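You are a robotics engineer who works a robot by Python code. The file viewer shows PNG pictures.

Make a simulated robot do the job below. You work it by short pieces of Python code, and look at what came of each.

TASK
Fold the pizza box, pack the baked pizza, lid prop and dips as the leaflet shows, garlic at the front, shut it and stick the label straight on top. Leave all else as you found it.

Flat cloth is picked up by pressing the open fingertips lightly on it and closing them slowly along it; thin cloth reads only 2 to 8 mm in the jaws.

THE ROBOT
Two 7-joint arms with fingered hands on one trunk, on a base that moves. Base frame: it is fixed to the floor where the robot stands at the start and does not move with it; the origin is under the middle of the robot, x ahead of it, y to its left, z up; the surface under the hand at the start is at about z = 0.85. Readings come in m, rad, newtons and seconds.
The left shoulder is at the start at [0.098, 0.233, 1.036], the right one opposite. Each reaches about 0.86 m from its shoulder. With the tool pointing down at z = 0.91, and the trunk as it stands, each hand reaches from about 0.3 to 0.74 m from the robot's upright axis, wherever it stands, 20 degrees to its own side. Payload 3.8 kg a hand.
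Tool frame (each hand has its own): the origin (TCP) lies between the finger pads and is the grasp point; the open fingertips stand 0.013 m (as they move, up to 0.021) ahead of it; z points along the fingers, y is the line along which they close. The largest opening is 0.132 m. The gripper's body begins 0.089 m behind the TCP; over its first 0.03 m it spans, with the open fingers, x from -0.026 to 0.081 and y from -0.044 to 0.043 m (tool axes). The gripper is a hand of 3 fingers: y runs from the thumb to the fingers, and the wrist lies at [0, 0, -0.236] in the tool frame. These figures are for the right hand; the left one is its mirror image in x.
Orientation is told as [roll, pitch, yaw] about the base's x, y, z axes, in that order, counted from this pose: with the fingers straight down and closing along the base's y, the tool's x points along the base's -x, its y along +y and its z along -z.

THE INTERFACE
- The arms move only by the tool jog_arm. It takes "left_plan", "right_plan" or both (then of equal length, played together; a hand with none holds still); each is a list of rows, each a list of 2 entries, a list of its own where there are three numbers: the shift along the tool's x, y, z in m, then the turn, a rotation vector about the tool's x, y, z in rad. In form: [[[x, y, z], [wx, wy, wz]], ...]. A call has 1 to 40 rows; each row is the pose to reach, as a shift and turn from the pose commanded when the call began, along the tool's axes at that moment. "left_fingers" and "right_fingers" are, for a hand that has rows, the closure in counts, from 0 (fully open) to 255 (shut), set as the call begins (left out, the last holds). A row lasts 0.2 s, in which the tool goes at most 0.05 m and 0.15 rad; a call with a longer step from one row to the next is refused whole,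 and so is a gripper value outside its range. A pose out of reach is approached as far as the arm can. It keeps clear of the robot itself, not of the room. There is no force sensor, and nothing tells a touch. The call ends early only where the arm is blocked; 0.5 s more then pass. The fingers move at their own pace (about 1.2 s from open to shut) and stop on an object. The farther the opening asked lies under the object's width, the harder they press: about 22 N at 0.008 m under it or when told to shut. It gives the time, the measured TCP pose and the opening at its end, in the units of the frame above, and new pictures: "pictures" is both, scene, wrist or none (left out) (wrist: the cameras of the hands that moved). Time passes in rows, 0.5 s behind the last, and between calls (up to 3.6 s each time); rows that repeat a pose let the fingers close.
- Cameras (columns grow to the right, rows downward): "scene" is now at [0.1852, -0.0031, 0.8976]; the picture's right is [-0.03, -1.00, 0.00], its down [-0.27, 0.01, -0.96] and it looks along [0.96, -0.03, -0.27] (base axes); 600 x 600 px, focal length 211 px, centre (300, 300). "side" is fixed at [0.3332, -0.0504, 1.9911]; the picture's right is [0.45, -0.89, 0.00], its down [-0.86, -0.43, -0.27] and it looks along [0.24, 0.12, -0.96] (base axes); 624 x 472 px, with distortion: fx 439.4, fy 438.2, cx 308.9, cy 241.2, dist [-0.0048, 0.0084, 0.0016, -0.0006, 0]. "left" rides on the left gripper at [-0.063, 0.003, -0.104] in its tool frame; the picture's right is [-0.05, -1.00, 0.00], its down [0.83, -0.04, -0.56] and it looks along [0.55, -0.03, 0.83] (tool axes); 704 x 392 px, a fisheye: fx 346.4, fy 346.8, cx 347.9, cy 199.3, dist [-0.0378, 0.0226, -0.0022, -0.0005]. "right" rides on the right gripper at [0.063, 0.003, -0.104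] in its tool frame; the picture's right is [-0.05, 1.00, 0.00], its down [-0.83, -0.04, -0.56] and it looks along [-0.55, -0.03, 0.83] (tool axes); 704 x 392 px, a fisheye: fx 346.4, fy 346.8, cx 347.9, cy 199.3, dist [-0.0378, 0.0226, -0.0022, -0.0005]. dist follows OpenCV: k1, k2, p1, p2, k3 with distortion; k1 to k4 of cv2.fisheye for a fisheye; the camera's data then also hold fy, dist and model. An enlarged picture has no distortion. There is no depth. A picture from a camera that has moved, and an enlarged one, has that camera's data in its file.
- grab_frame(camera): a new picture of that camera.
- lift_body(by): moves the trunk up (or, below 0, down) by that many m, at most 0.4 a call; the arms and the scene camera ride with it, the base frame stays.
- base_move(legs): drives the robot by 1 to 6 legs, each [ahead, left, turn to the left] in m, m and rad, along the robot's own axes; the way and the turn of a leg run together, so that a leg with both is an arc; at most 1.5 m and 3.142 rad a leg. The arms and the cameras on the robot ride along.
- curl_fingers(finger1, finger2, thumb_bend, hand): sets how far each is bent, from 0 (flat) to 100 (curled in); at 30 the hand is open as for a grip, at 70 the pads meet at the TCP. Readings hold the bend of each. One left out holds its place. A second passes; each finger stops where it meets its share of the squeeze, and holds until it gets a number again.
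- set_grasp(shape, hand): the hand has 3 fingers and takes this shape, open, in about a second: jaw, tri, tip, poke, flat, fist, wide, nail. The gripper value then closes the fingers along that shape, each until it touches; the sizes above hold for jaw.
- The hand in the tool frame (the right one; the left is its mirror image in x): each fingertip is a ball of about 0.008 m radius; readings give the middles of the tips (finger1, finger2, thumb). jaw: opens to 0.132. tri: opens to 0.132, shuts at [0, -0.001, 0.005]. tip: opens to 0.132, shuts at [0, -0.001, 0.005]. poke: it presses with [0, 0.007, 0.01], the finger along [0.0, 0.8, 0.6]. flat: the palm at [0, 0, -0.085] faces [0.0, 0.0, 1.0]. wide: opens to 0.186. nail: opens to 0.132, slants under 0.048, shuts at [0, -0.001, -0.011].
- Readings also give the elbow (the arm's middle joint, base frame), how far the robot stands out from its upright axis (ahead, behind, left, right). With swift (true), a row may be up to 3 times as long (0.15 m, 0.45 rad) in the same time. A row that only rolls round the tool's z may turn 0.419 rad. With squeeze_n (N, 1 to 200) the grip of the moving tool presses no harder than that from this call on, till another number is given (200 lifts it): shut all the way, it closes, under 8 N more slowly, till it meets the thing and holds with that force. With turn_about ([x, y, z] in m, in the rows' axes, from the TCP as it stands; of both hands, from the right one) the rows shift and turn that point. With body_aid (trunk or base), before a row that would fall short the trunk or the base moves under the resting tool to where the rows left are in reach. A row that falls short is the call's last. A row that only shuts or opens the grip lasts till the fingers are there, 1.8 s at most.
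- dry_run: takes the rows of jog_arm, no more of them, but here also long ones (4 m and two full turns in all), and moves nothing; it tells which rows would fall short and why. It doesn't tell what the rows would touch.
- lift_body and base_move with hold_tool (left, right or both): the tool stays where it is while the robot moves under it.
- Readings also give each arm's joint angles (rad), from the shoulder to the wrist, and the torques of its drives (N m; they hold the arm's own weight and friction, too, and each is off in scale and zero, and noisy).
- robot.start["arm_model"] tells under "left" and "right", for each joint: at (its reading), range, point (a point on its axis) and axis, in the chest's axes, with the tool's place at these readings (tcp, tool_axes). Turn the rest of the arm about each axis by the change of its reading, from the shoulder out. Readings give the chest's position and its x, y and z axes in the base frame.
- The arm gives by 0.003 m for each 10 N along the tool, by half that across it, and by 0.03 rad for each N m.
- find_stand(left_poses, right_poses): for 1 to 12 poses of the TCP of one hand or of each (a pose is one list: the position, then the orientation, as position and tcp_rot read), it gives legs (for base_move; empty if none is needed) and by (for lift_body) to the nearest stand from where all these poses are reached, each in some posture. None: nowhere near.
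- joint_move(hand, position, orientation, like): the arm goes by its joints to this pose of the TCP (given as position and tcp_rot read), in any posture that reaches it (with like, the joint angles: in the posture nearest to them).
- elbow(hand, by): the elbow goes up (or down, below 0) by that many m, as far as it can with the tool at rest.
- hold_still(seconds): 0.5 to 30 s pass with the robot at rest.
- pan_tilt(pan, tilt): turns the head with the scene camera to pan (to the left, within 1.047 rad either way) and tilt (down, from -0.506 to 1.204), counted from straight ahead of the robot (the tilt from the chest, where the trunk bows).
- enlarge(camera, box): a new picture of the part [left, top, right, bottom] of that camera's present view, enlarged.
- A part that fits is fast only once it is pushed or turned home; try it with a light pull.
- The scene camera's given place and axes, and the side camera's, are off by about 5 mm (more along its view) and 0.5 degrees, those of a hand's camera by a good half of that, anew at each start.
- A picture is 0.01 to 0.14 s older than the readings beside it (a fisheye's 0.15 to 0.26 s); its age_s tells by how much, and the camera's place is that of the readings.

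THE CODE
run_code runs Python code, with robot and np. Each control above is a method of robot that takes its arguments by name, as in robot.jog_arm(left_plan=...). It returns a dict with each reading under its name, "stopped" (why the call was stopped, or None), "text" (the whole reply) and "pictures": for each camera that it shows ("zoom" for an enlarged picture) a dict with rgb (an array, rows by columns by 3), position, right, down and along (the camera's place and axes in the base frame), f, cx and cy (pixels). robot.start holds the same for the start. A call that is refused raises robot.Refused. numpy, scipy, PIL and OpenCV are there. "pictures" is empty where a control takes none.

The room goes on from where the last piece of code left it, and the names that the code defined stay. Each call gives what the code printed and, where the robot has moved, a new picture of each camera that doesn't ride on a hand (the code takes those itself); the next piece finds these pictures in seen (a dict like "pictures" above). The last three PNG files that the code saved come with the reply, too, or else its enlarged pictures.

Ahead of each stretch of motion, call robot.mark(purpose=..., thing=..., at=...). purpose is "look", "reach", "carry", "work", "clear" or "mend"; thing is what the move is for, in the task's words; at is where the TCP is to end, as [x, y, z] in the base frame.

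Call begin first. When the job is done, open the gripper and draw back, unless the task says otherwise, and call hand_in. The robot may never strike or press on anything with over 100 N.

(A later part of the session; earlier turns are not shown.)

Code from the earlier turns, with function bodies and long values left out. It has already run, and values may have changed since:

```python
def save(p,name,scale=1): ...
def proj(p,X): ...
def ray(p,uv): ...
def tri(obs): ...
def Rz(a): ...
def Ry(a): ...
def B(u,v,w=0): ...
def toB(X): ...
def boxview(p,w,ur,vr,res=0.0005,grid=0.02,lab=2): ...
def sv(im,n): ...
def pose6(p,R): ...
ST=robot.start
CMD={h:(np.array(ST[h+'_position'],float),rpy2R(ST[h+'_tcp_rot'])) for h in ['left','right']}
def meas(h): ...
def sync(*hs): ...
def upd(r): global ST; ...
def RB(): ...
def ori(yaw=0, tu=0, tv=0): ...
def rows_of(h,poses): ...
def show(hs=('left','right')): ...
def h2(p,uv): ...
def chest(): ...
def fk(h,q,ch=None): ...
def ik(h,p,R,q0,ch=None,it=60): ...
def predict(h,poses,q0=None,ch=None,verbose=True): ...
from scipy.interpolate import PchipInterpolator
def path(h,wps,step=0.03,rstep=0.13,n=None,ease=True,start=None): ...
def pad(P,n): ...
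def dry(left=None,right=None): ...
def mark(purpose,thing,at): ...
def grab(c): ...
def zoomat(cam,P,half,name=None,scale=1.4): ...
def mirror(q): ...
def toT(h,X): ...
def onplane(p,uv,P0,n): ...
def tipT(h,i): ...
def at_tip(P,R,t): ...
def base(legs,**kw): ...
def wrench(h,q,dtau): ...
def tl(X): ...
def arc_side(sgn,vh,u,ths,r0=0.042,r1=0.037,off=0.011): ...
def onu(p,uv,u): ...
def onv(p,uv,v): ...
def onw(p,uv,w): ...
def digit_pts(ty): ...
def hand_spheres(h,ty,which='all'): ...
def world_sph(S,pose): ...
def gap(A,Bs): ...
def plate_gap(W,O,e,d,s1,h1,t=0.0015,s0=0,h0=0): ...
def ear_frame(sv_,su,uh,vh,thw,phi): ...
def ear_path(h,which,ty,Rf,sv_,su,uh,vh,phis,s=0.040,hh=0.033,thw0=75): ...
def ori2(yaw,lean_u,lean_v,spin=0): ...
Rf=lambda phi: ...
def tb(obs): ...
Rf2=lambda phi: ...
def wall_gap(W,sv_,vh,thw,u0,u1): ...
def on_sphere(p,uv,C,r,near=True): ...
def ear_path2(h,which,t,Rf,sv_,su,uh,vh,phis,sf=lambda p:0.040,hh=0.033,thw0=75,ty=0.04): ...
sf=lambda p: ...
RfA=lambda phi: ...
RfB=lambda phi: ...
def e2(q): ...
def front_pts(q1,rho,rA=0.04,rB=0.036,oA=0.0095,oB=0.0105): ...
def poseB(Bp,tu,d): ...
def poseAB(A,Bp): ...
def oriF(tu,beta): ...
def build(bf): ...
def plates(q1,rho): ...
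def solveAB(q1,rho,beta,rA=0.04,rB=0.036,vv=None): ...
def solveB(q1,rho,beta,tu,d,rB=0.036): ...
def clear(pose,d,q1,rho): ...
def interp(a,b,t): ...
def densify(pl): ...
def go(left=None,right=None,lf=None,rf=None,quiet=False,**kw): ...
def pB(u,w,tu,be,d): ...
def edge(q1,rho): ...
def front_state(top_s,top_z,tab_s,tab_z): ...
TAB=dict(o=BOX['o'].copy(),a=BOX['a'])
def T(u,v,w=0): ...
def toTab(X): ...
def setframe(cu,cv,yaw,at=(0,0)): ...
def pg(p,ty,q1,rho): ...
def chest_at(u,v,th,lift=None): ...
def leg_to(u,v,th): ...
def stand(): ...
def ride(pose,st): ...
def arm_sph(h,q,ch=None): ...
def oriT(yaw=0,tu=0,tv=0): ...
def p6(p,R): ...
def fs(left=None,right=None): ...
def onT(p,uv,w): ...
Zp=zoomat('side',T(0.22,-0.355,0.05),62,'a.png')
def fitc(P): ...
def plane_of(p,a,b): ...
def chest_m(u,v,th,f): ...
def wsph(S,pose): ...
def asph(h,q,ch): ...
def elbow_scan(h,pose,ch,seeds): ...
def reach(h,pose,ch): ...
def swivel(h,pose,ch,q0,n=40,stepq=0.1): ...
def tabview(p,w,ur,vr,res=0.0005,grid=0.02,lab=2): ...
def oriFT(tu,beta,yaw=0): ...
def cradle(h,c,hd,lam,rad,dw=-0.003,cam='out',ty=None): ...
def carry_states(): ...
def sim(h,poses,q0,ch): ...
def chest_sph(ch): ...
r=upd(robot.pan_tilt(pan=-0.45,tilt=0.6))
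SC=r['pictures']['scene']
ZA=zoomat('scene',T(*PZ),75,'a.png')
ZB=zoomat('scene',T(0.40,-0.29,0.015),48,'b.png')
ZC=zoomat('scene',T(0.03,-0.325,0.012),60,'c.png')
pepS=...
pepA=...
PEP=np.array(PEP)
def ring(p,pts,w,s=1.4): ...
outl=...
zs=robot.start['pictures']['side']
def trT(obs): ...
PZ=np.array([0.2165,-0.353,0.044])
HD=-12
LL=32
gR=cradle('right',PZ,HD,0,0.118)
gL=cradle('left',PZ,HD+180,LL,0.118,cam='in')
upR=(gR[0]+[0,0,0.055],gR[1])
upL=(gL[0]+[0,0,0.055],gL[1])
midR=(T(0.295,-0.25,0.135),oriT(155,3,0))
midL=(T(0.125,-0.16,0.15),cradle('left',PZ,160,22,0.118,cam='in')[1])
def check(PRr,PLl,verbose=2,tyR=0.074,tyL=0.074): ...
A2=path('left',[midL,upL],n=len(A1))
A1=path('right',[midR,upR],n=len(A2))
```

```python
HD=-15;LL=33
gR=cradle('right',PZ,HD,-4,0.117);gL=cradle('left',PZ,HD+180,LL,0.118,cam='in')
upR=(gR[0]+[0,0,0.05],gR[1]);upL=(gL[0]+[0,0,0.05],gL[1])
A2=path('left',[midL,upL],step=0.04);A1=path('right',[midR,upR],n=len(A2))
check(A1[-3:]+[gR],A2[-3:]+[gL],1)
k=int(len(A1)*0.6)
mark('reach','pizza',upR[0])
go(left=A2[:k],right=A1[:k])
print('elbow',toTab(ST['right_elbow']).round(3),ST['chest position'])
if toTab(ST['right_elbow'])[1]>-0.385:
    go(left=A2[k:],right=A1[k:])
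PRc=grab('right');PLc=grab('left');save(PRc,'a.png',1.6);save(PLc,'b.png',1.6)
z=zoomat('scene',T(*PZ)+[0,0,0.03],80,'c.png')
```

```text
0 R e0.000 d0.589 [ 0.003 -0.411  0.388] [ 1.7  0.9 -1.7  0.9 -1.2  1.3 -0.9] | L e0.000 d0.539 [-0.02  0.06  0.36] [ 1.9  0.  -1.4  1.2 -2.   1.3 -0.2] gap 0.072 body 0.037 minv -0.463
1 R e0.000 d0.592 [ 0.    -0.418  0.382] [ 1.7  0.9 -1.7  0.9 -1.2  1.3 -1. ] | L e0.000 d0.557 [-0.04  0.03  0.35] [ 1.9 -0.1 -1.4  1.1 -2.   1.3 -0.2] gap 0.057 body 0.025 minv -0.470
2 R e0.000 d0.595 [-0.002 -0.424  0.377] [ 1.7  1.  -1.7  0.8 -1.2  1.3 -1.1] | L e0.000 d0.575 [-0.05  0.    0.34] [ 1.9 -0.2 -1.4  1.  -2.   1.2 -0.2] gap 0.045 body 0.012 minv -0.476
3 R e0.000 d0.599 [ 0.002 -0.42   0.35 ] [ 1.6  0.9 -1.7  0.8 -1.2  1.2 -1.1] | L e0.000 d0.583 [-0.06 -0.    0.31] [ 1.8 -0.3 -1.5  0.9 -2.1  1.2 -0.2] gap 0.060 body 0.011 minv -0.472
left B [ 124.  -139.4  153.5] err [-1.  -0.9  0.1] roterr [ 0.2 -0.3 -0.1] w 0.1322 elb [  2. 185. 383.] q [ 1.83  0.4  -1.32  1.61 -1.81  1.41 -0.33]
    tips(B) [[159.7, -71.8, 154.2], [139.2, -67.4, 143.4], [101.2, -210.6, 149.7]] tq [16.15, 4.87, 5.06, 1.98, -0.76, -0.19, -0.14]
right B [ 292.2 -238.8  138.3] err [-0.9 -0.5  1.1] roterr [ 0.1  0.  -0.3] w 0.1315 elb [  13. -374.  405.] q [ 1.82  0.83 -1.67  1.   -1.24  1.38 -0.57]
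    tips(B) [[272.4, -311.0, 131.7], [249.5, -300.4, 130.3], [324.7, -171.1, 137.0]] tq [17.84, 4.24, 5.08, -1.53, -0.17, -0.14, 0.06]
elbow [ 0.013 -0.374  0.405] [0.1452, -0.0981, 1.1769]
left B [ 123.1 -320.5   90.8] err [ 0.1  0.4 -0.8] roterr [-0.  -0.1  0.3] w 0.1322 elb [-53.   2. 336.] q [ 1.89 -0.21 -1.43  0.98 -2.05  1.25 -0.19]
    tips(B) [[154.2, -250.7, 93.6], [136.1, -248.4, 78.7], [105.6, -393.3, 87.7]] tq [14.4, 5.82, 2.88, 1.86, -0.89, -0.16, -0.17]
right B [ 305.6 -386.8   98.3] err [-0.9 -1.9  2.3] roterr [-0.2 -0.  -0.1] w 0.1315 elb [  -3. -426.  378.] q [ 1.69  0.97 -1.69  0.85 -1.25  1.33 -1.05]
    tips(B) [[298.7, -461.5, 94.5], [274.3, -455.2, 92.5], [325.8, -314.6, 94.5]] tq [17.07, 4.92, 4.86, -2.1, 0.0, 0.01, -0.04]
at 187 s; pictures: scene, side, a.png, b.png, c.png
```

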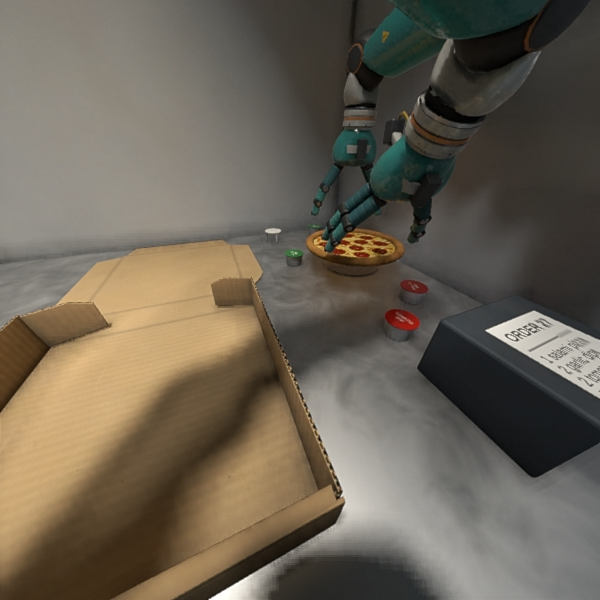

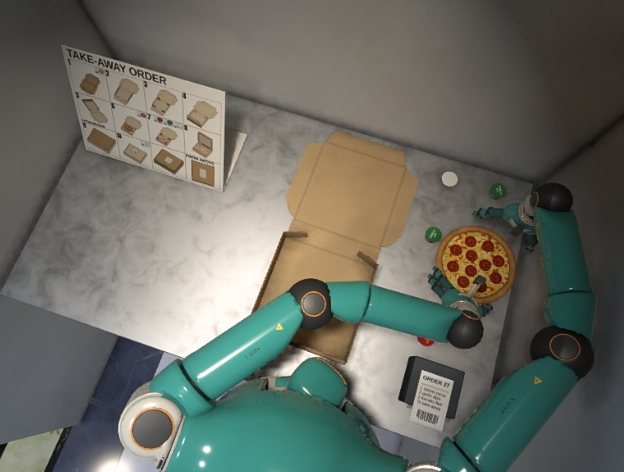

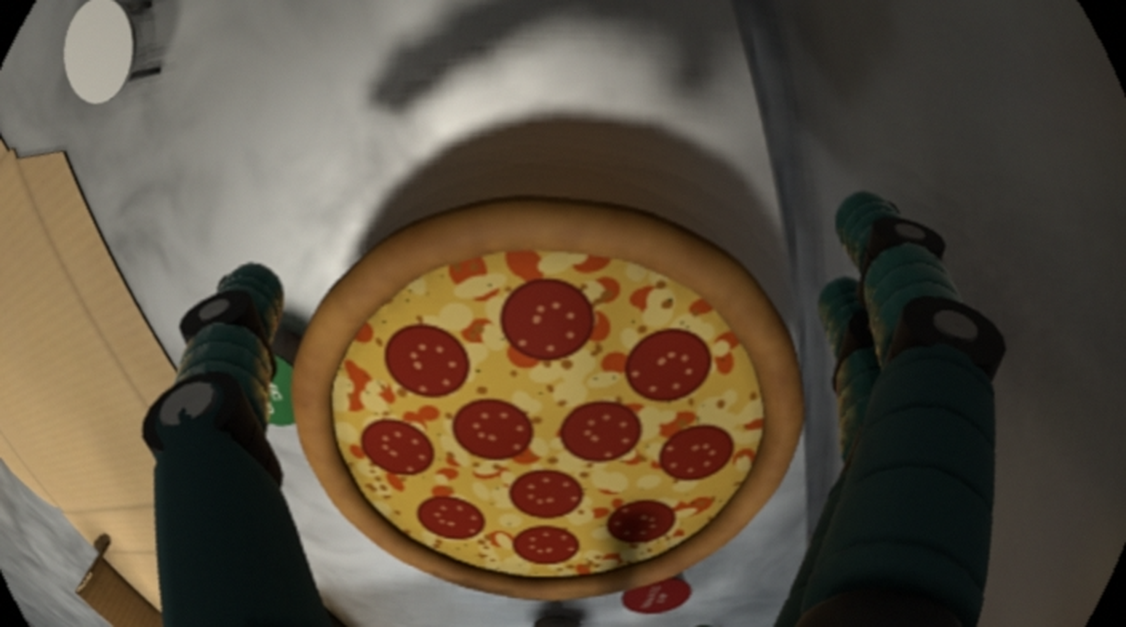

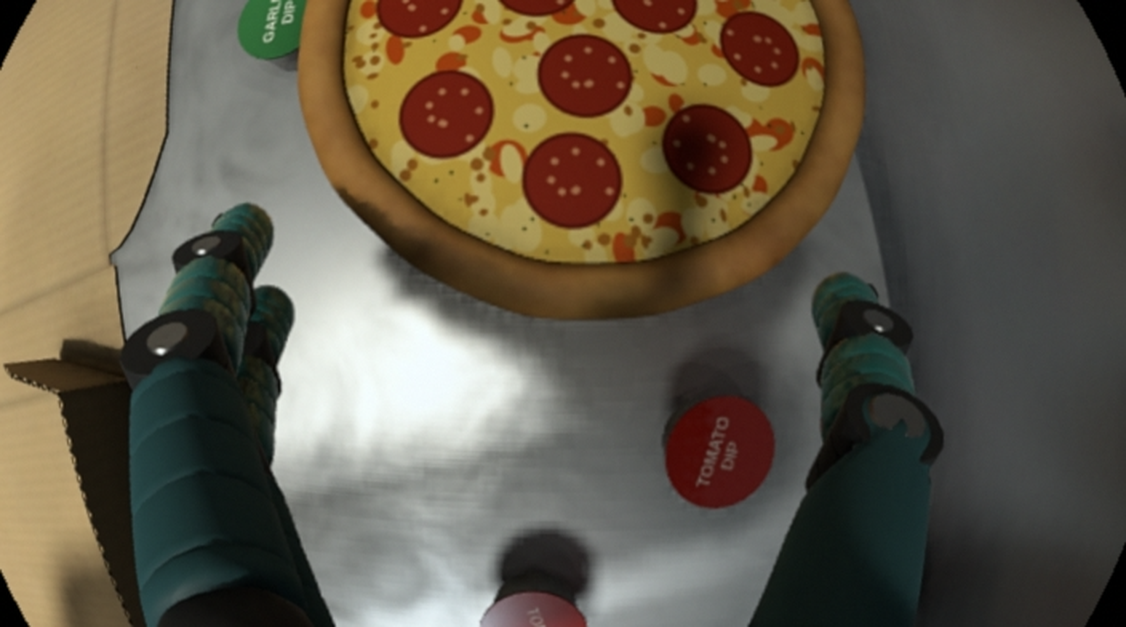

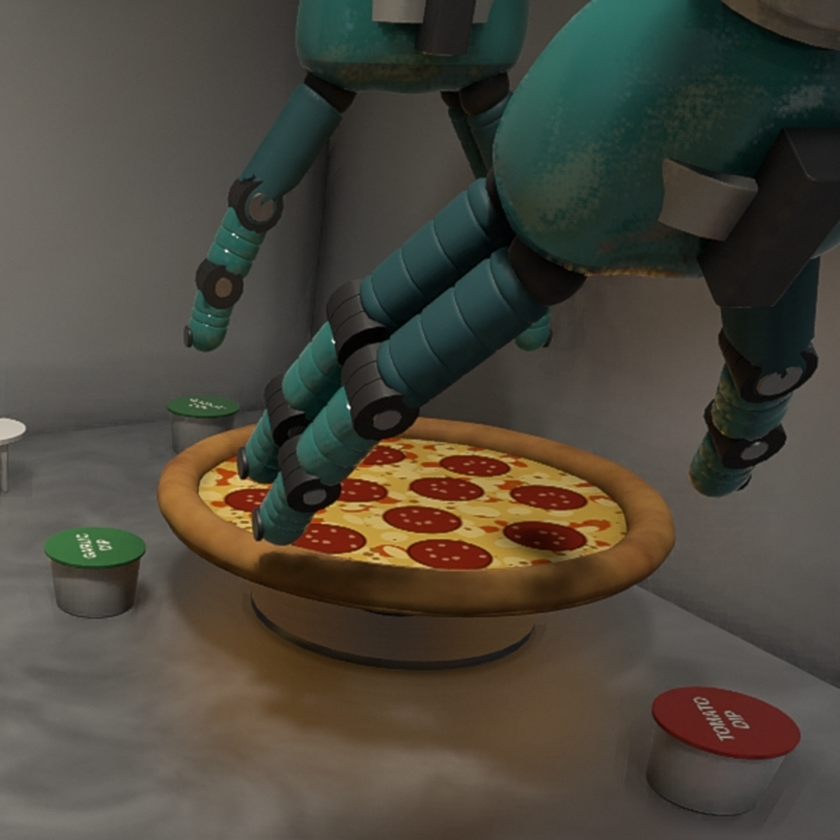

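```python
pepR=np.array([(547,319),(426,359),(668,364),(492,428),(601,431),(397,446),(696,452),(546,493),(451,518),(641,521),(546,545)])/1.6
pepL=np.array([(584,75),(446,113),(572,179),(707,148),(759,49)])/1.6
for X in PEP:
    jr=np.argmin(np.linalg.norm(pepR-proj(PRc,T(*X))[0],axis=1));dl=np.linalg.norm(pepL-proj(PLc,T(*X))[0],axis=1);jl=np.argmin(dl)
    s=str(X.round(4))+' R@.044 '+str(onT(PRc,pepR[jr],0.044).round(4))
    if dl[jl]<20:
        Y,e=tri([(PRc,pepR[jr]),(PLc,pepL[jl])]);s+=' L@ '+str(onT(PLc,pepL[jl],0.044).round(4))+' tri '+str(toTab(Y).round(4))+' %.4f'%e[0]
    print(s)
def torusfit(obs,w,rt=0.008):
    from scipy.optimize import least_squares
    rays=[(toTab(p_['position']),Rz(-TAB['a'])@ray(p_,np.array(uv)/s)) for p_,pts,s in obs for uv in pts]
    a=np.linspace(0,2*np.pi,720)
    def res(x):
        C=np.c_[x[0]+x[2]*np.cos(a),x[1]+x[2]*np.sin(a),np.full(len(a),w)]
        out=[]
        for o,d in rays:
            dd=np.linalg.norm(np.cross(C-o,d),axis=1).min();h_=o+d*(w-o[2])/d[2]
            out.append(dd*np.sign(np.hypot(h_[0]-x[0],h_[1]-x[1])-x[2])-rt)
        return out
    s=least_squares(res,[PZ[0],PZ[1],0.094],diff_step=1e-3);return s.x.round(4),(np.array(res(s.x))*1000).round(1)
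oR=[(292,385),(310,320),(360,262),(440,212),(530,197),(620,206),(710,243),(780,315),(803,400),(785,470),(720,545),(640,588),(550,599),(450,578),(370,530),(310,460)]
oL=[(300,70),(312,140),(345,205),(410,262),(500,308),(580,319),(660,312),(750,280),(820,215),(858,140),(863,70)]
print(torusfit([(PRc,oR,1.6)],0.044));print(torusfit([(PLc,oL,1.6)],0.044))
print('tom1',ring(PLc,[(665,452),(690,405),(730,396),(768,420),(774,455),(750,497),(712,507),(675,487)],0.023,1.6))
print('prop',ring(PRc,[(64,55),(78,12),(105,0),(130,25),(133,60),(118,95),(95,103),(72,88)],0.027,1.6))
print('table edge',[onT(PRc,np.array(uv)/1.6,-0.001).round(3) for uv in [(735,5),(782,230),(806,520)]])
```

```text
[ 0.2735 -0.3286  0.0425] R@.044 [ 0.2682 -0.3259  0.044 ]
[ 0.2765 -0.3749  0.0415] R@.044 [ 0.2702 -0.3725  0.044 ]
[ 0.2392 -0.2977  0.0428] R@.044 [ 0.2328 -0.2946  0.044 ]
[ 0.2373 -0.3389  0.0426] R@.044 [ 0.231  -0.3367  0.044 ]
[ 0.2457 -0.4088  0.0417] R@.044 [ 0.239  -0.4077  0.044 ]
[ 0.2241 -0.3778  0.0421] R@.044 [ 0.2164 -0.3763  0.044 ]
[ 0.1937 -0.3006  0.0428] R@.044 [ 0.1849 -0.2969  0.044 ] L@ [ 0.1901 -0.3001  0.044 ] tri [ 0.1888 -0.3     0.0478] 0.0006
[ 0.1975 -0.3467  0.0422] R@.044 [ 0.1892 -0.3444  0.044 ] L@ [ 0.1937 -0.3468  0.044 ] tri [ 0.1924 -0.3459  0.0472] 0.0003
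[ 0.2001 -0.4109  0.0417] R@.044 [ 0.1916 -0.4103  0.044 ] L@ [ 0.1962 -0.4121  0.044 ] tri [ 0.1948 -0.4102  0.0472] 0.0001
[ 0.1634 -0.3348  0.0425] R@.044 [ 0.1533 -0.332   0.044 ] L@ [ 0.1591 -0.335   0.044 ] tri [ 0.1583 -0.3342  0.0481] 0.0004
[ 0.1661 -0.3807  0.0418] R@.044 [ 0.1562 -0.3789  0.044 ] L@ [ 0.1616 -0.3811  0.044 ] tri [ 0.1607 -0.3796  0.0477] 0.0001
(array([ 0.2117, -0.3529,  0.0965]), array([ 1.6,  1.1, -0.5,  0.4, -0.5, -0.7, -0.4, -0.1,  0.4,  0. , -0.2,  1.8,  0.8, -1.3, -2.7, -0. ]))
(array([ 0.2162, -0.3548,  0.096 ]), array([-0.4, -0.1,  0.7, -0.4,  0.6, -0.1, -0.4,  0.2, -0.5,  0.3,  0.1]))
tom1 (array([ 0.05610335, -0.37054792]), 0.02181046935968886, array([ 0.00006525,  0.00079711, -0.00048679, -0.00033717, -0.00000763,  0.00077275, -0.00036656, -0.00048174]))
prop (array([ 0.43530321, -0.23535423]), 0.02249293317863343, array([ 0.00035686,  0.00014219, -0.00052336, -0.00003188,  0.00043753,  0.00032225, -0.00089883,  0.00016075]))
table edge [array([ 0.351, -0.472, -0.001]), array([ 0.256, -0.471, -0.001]), array([ 0.054, -0.473, -0.001])]
at 187 s; pictures: none, as the robot has not moved
```

```python
PZ=np.array([0.2145,-0.3535,0.0455])
gR=cradle('right',PZ,HD,-4,0.117);gL=cradle('left',PZ,HD+180,LL,0.118,cam='in')
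sR=cradle('right',PZ,HD,0,0.106);sL=cradle('left',PZ,HD+180,LL,0.106,cam='in')
mark('reach','pizza',sR[0])
r=upd(robot.elbow(hand='right',by=0.04));print(r['stopped']);show(('right',))
dzR=np.array([0,0,-0.002])
go(left=path('left',[gL],n=3),right=path('right',[(gR[0]+dzR,gR[1])],n=3),quiet=True)
show();t0L=np.array(ST['left_joint torques']);t0R=np.array(ST['right_joint torques'])
go(left=path('left',[sL],n=4),right=path('right',[(sR[0]+dzR,sR[1])],n=4))
print(wrench('left',np.array(ST['left_joint angles']),np.array(ST['left_joint torques'])-t0L),wrench('right',np.array(ST['right_joint angles']),np.array(ST['right_joint torques'])-t0R))
PRc=grab('right');PLc=grab('left');save(PRc,'a.png',1.6);save(PLc,'b.png',1.6)
z=zoomat('scene',T(*PZ)+[0,0,0.01],70,'c.png')
```

```text
None
right B [ 304.5 -384.    98.1] err [-2.   0.9  2.1] roterr [-0.1 -0.  -0.1] w 0.1315 elb [   2. -400.  411.] q [ 1.87  0.9  -2.18  0.84 -0.84  1.17 -1.15]
    tips(B) [[297.6, -458.7, 94.2], [273.2, -452.3, 92.3], [324.7, -311.7, 94.4]] tq [16.5, 4.17, 3.76, -3.78, -0.15, 0.0, 0.01]
left B [ 120.7 -322.2   42. ] err [-0.4 -0.7 -1.1] roterr [-0.1 -0.1  0.2] w 0.1322 elb [-61.  -3. 307.] q [ 1.81 -0.26 -1.51  0.92 -2.1   1.18 -0.17]
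    tips(B) [[151.8, -252.4, 44.6], [133.7, -250.1, 29.8], [103.0, -394.9, 39.1]] tq [14.42, 5.09, 2.7, 1.62, -0.77, -0.17, -0.28]
right B [ 303.2 -386.2   47.8] err [-1.4 -0.8  2.3] roterr [-0.1 -0.  -0.1] w 0.1315 elb [   6. -400.  384.] q [ 1.78  0.87 -2.16  0.83 -0.85  1.09 -1.15]
    tips(B) [[296.3, -460.9, 43.9], [271.9, -454.5, 42.0], [323.4, -314.0, 44.1]] tq [16.47, 4.08, 3.58, -3.62, 0.0, -0.08, 0.0]
left B [ 134.  -327.3   40.4] err [-2.3 -0.5 -2.7] roterr [-0.1  0.2 -0.2] w 0.1322 elb [-69. -15. 304.] q [ 1.81 -0.3  -1.5   0.81 -2.07  1.14 -0.25]
    tips(B) [[166.0, -257.5, 44.4], [147.5, -255.2, 28.2], [115.0, -401.7, 38.2]] tq [16.58, 8.24, 2.36, -0.23, -1.98, -0.21, -0.04]
right B [ 292.5 -381.    47.5] err [ 1.7 -0.5  2.4] roterr [ 0.1 -0.3 -0.4] w 0.1316 elb [  10. -398.  381.] q [ 1.76  0.86 -2.15  0.8  -0.82  1.17 -1.17]
    tips(B) [[285.0, -455.6, 42.4], [261.5, -450.2, 42.1], [312.7, -306.4, 44.0]] tq [15.95, 5.08, 2.71, -1.88, 0.22, 1.2, -0.02]
[-4.9  0.1 -2.7] [ 5.7 -0.1 -1.4]
at 190 s; pictures: scene, side, a.png, b.png, c.png
```

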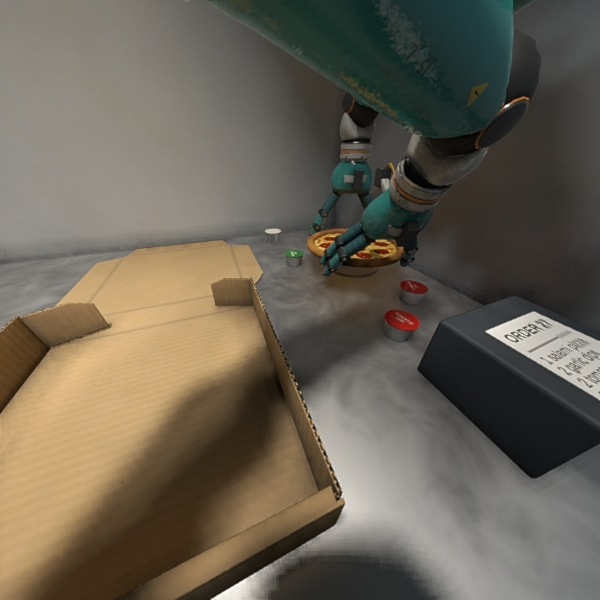

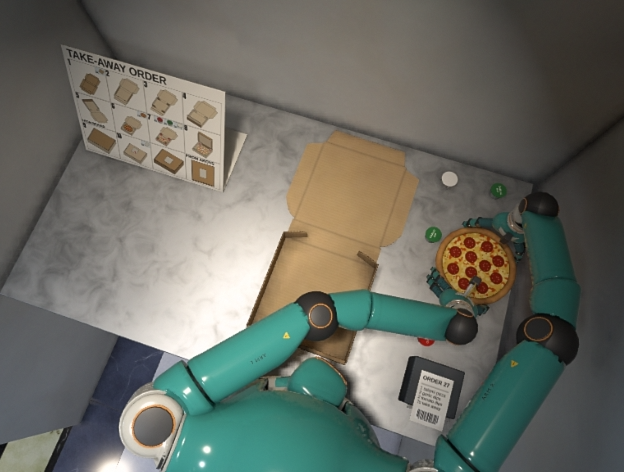

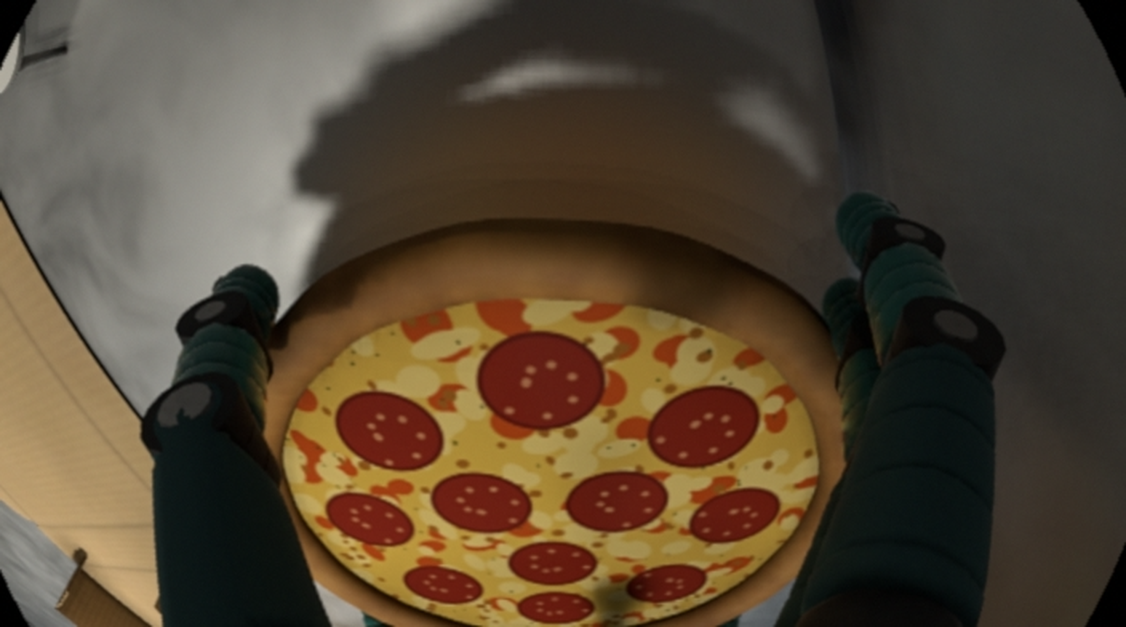

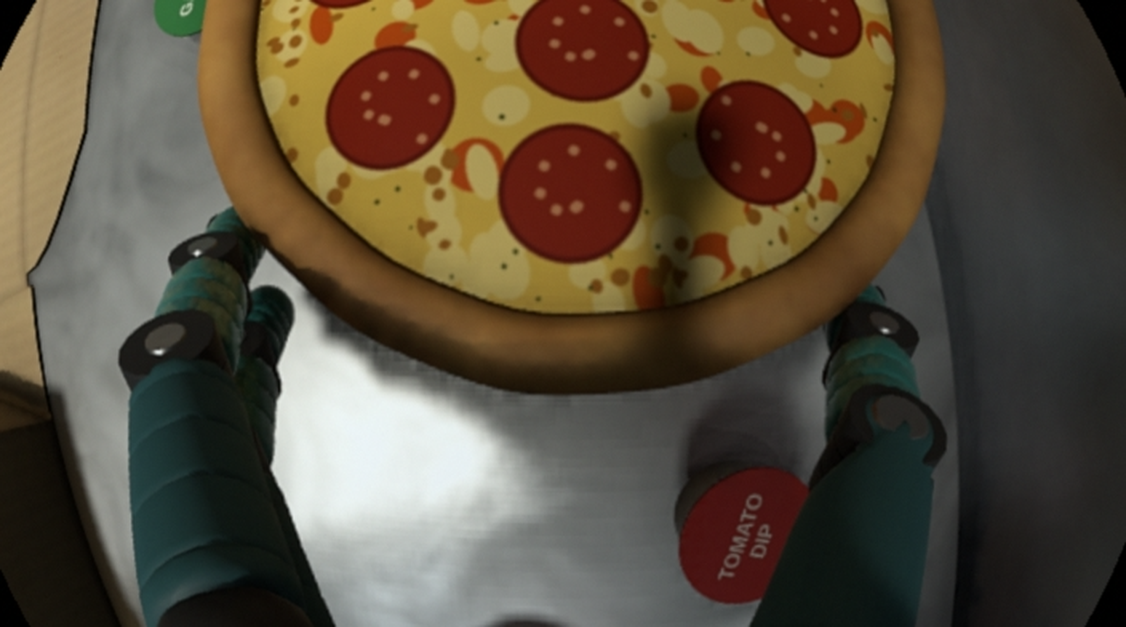

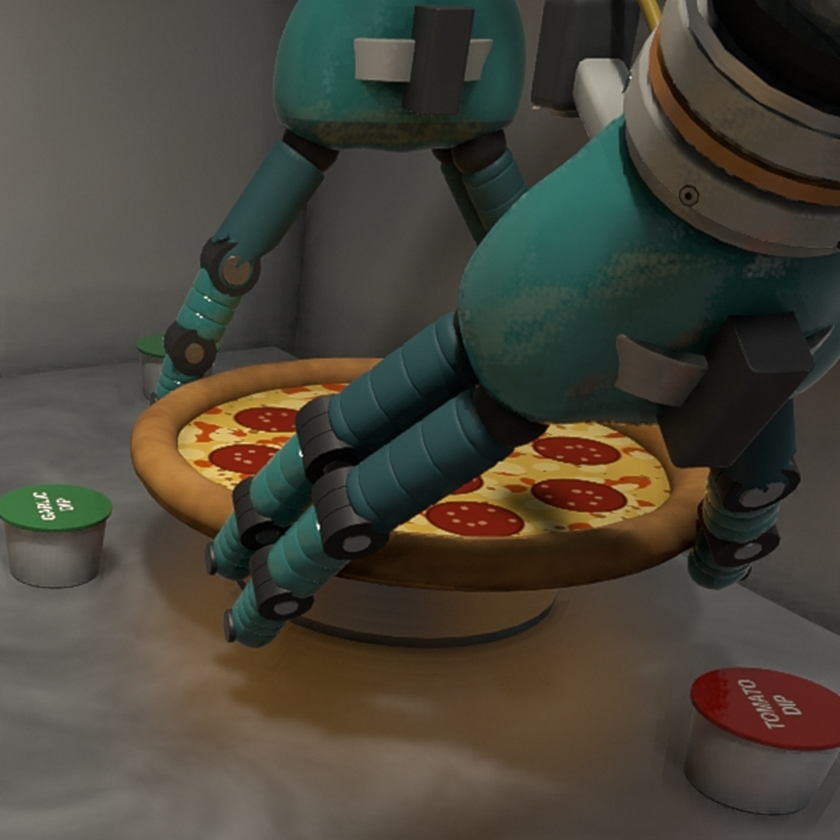

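```python
RAD=0.1047
def both(c,hd,lr,ll,rad=None,dwR=-0.005,dwL=-0.003):
    return cradle('left',c,hd+180,ll,rad or RAD,dw=dwL,cam='in'),cradle('right',c,hd,lr,rad or RAD,dw=dwR)
rows=[both(PZ+[0,0,z],HD,0,LL) for z in (0.0,0.003,0.009,0.016,0.022)]
mark('carry','pizza',rows[-1][1][0])
go(left=[a for a,b in rows],right=[b for a,b in rows])
print(wrench('left',np.array(ST['left_joint angles']),np.array(ST['left_joint torques'])-t0L),wrench('right',np.array(ST['right_joint angles']),np.array(ST['right_joint torques'])-t0R))
PRc=grab('right');PLc=grab('left');save(PRc,'a.png',1.6);save(PLc,'b.png',1.6)
z=zoomat('scene',T(*PZ)+[0,0,0.01],70,'c.png')
```

```text
left B [ 133.3 -328.1   62.1] err [-4.8 -0.7 -3. ] roterr [-0.1  0.3 -0.3] w 0.1322 elb [-63. -11. 318.] q [ 1.84 -0.28 -1.47  0.84 -2.05  1.17 -0.26]
    tips(B) [[165.4, -258.4, 66.1], [146.9, -256.0, 49.9], [114.6, -401.4, 58.8]] tq [17.51, 10.54, 2.51, -1.3, -2.75, -0.48, 0.02]
right B [ 291.3 -381.8   68.3] err [ 2.2 -1.8  1.2] roterr [ 0.2 -0.5 -0.4] w 0.1318 elb [   4. -399.  395.] q [ 1.8   0.89 -2.14  0.83 -0.83  1.19 -1.16]
    tips(B) [[283.8, -456.3, 63.1], [260.3, -451.0, 62.8], [310.8, -308.8, 64.4]] tq [15.21, 4.22, 3.06, -0.62, 0.7, 1.95, 0.0]
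[-8.4  1.1 -3.9] [ 9.2 -1.8 -1.3]
at 192 s; pictures: scene, side, a.png, b.png, c.png
```

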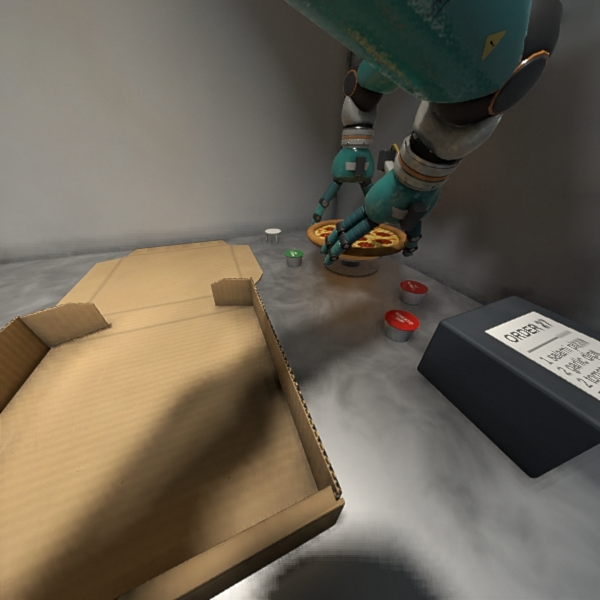

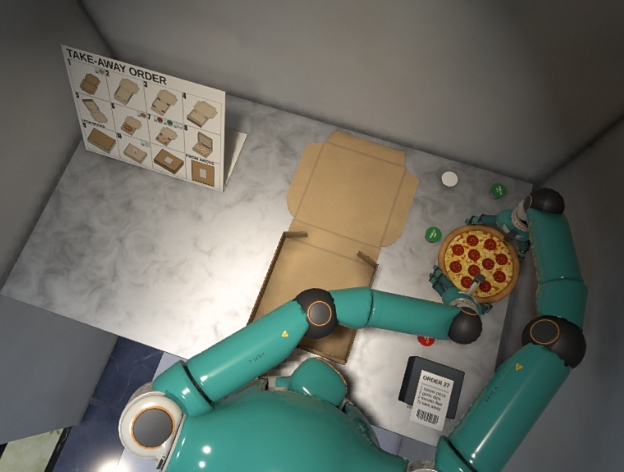

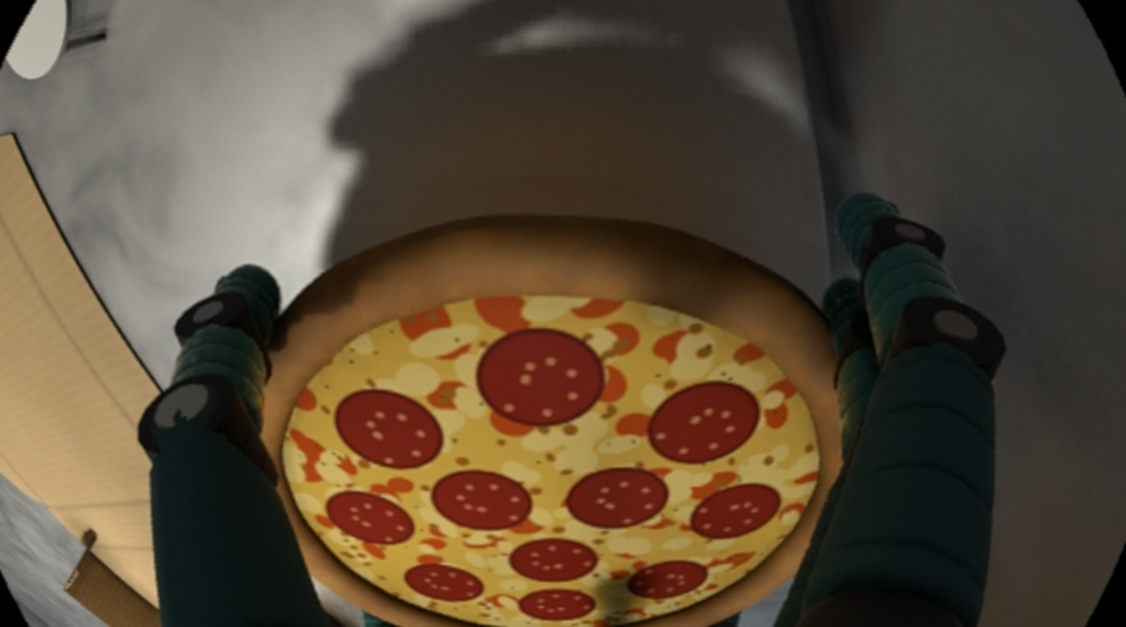

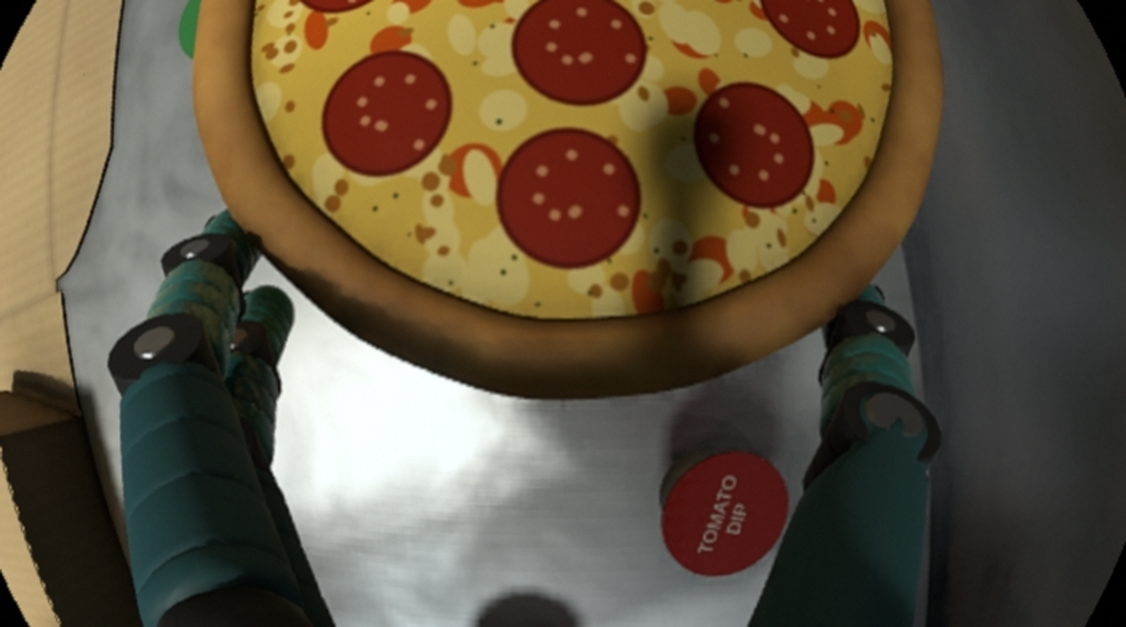

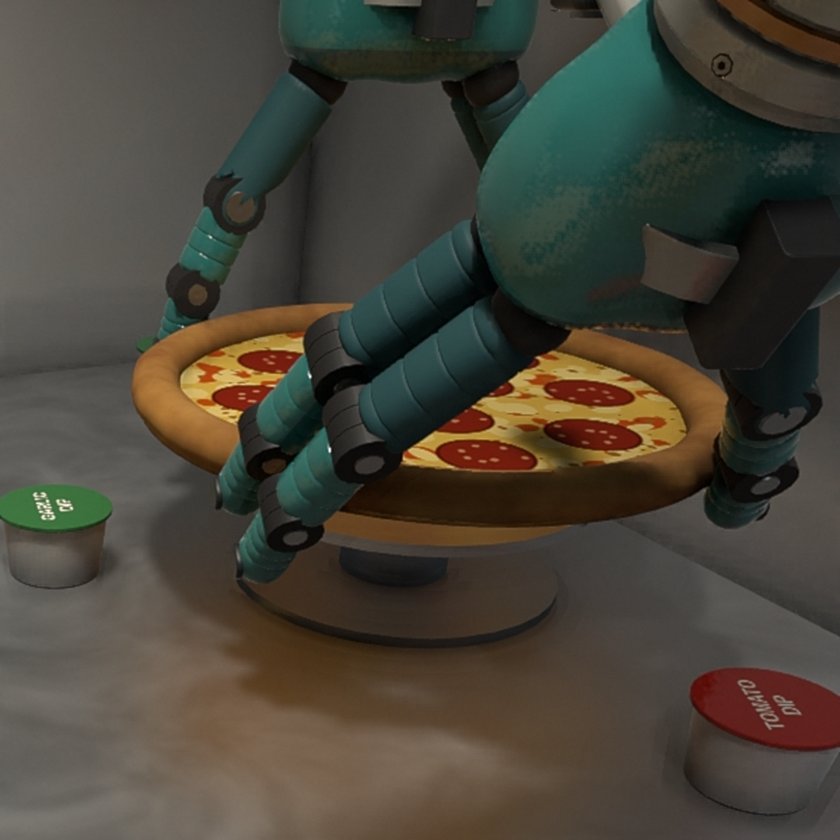

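```python
def state_path(S,N):
    S=np.array(S,float);d=np.maximum(np.linalg.norm(np.diff(S[:,:3],axis=0),axis=1)/0.022,np.abs(np.diff(S[:,3]))/4.5);s=np.r_[0,np.cumsum(d)]
    N=N or int(np.ceil(s[-1]*1.1));t=np.arange(1,N+1)/N;t=t-0.6*np.sin(2*np.pi*t)/(2*np.pi)*0.5
    return PchipInterpolator(s,S)(t*s[-1])
SS=state_path([[*(PZ+[0,0,0.022]),HD,0,LL],[0.215,-0.305,0.097,-16,0,32],[0.195,-0.195,0.112,-28,0,27],[0.12,-0.075,0.115,-56,2,17],[0.012,0.012,0.097,-91,4,6]],None)
rows=[both(s[:3],s[3],s[4],s[5]) for s in SS];print(len(rows))
CL=[a for a,b in rows];CR=[b for a,b in rows]
check(CR,CL,3);d=dry(left=CL,right=CR)
```

```text
25
0 R e0.000 d0.594 [ 0.005 -0.396  0.4  ] [ 1.8  0.9 -2.1  0.8 -0.8  1.2 -1.1] | L e0.000 d0.584 [-0.06  0.    0.33] [ 1.9 -0.2 -1.5  0.9 -2.   1.2 -0.2] gap 0.061 body 0.014 minv -0.452
3 R e0.000 d0.588 [ 0.006 -0.382  0.417] [ 1.9  0.9 -2.2  0.9 -0.8  1.2 -1. ] | L e0.000 d0.551 [-0.03  0.05  0.34] [ 1.9 -0.  -1.4  1.2 -2.   1.2 -0.2] gap 0.075 body 0.034 minv -0.434
6 R e0.000 d0.577 [ 0.007 -0.365  0.433] [ 2.   0.8 -2.2  1.  -0.8  1.2 -0.8] | L e0.000 d0.505 [-0.    0.12  0.36] [ 1.8  0.2 -1.4  1.5 -2.   1.2 -0.2] gap 0.089 body 0.067 minv -0.418
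9 R e0.000 d0.557 [ 0.005 -0.347  0.456] [ 2.   0.8 -2.2  1.1 -0.8  1.1 -0.5] | L e0.000 d0.452 [0.   0.2  0.37] [ 1.8  0.4 -1.4  1.7 -1.9  1.2 -0.4] gap 0.081 body 0.107 minv -0.400
12 R e0.000 d0.517 [-0.006 -0.333  0.489] [ 2.2  0.8 -2.3  1.4 -0.8  1.  -0.1] | L e0.000 d0.408 [-0.01  0.29  0.38] [ 1.7  0.7 -1.4  1.9 -1.8  1.2 -0.8] gap 0.072 body 0.127 minv -0.385
15 R e0.000 d0.468 [-0.023 -0.315  0.524] [ 2.3  0.7 -2.3  1.6 -0.7  0.9  0.3] | L e0.000 d0.386 [-0.04  0.35  0.38] [ 1.7  0.9 -1.4  2.  -1.6  1.2 -1.2] gap 0.063 body 0.116 minv -0.367
18 R e0.000 d0.424 [-0.04  -0.288  0.551] [ 2.4  0.7 -2.4  1.8 -0.7  0.7  0.6] | L e0.000 d0.374 [-0.06  0.37  0.39] [ 1.7  1.  -1.4  2.1 -1.5  1.2 -1.5] gap 0.056 body 0.101 minv -0.340
21 R e0.000 d0.389 [-0.057 -0.255  0.571] [ 2.5  0.6 -2.4  2.  -0.7  0.6  0.9] | L e0.000 d0.363 [-0.07  0.39  0.39] [ 1.7  1.1 -1.4  2.1 -1.5  1.2 -1.7] gap 0.051 body 0.084 minv -0.322
24 R e0.000 d0.359 [-0.077 -0.22   0.586] [ 2.6  0.5 -2.4  2.1 -0.6  0.4  1.1] | L e0.000 d0.352 [-0.07  0.39  0.39] [ 1.7  1.1 -1.4  2.1 -1.5  1.3 -1.8] gap 0.046 body 0.064 minv -0.308
dry: every row is in reach
at 192 s; pictures: scene, side
```

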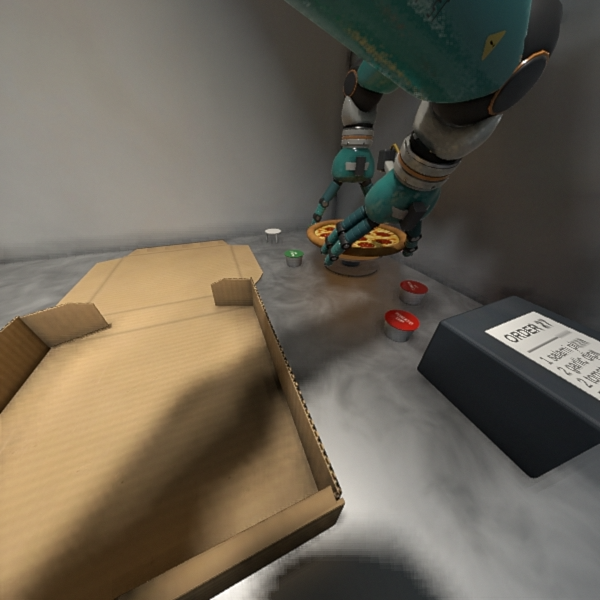

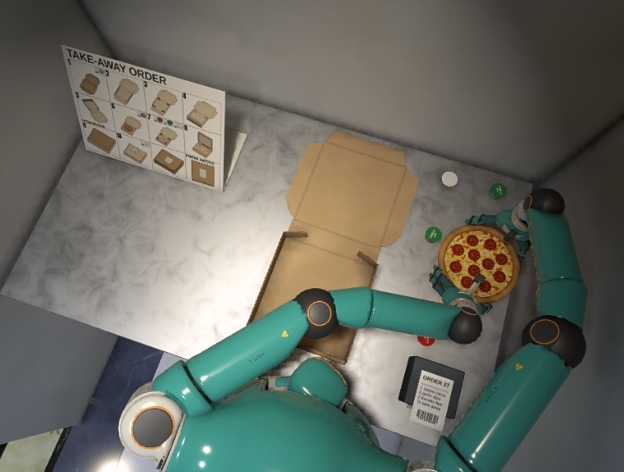

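```python
mark('carry','pizza',CR[-1][0])
go(left=CL,right=CR)
mark('look','pizza box',CR[-1][0])
r=upd(robot.pan_tilt(pan=0.15,tilt=0.85));SC=r['pictures']['scene'];save(SC,'c.png',1.5)
PRc=grab('right');PLc=grab('left');save(PRc,'a.png',1.6);save(PLc,'b.png',1.6)
```

```text
left B [19.5 94.4 94.7] err [-0.1  3.1 -3.2] roterr [ 0.3 -0.2 -0.4] w 0.1322 elb [-79. 399. 382.] q [ 1.63  1.09 -1.42  2.15 -1.5   1.29 -1.83]
    tips(B) [[92.6, 79.8, 90.1], [92.8, 103.4, 87.0], [-54.9, 96.0, 90.1]] tq [16.76, 0.24, 7.11, 1.69, -0.08, -2.53, 0.06]
right B [  3.8 -72.3  95.2] err [-0.6 -5.2 -1. ] roterr [-0.4  0.6 -0.8] w 0.1315 elb [ -56. -255.  573.] q [ 2.49  0.56 -2.33  2.1  -0.86  0.52  1.33]
    tips(B) [[-70.5, -82.1, 90.3], [-70.2, -57.5, 91.9], [78.5, -74.8, 90.5]] tq [12.86, 4.17, 8.03, -3.3, 0.36, -2.16, -0.27]
at 199 s; pictures: scene, side, c.png, a.png, b.png
```

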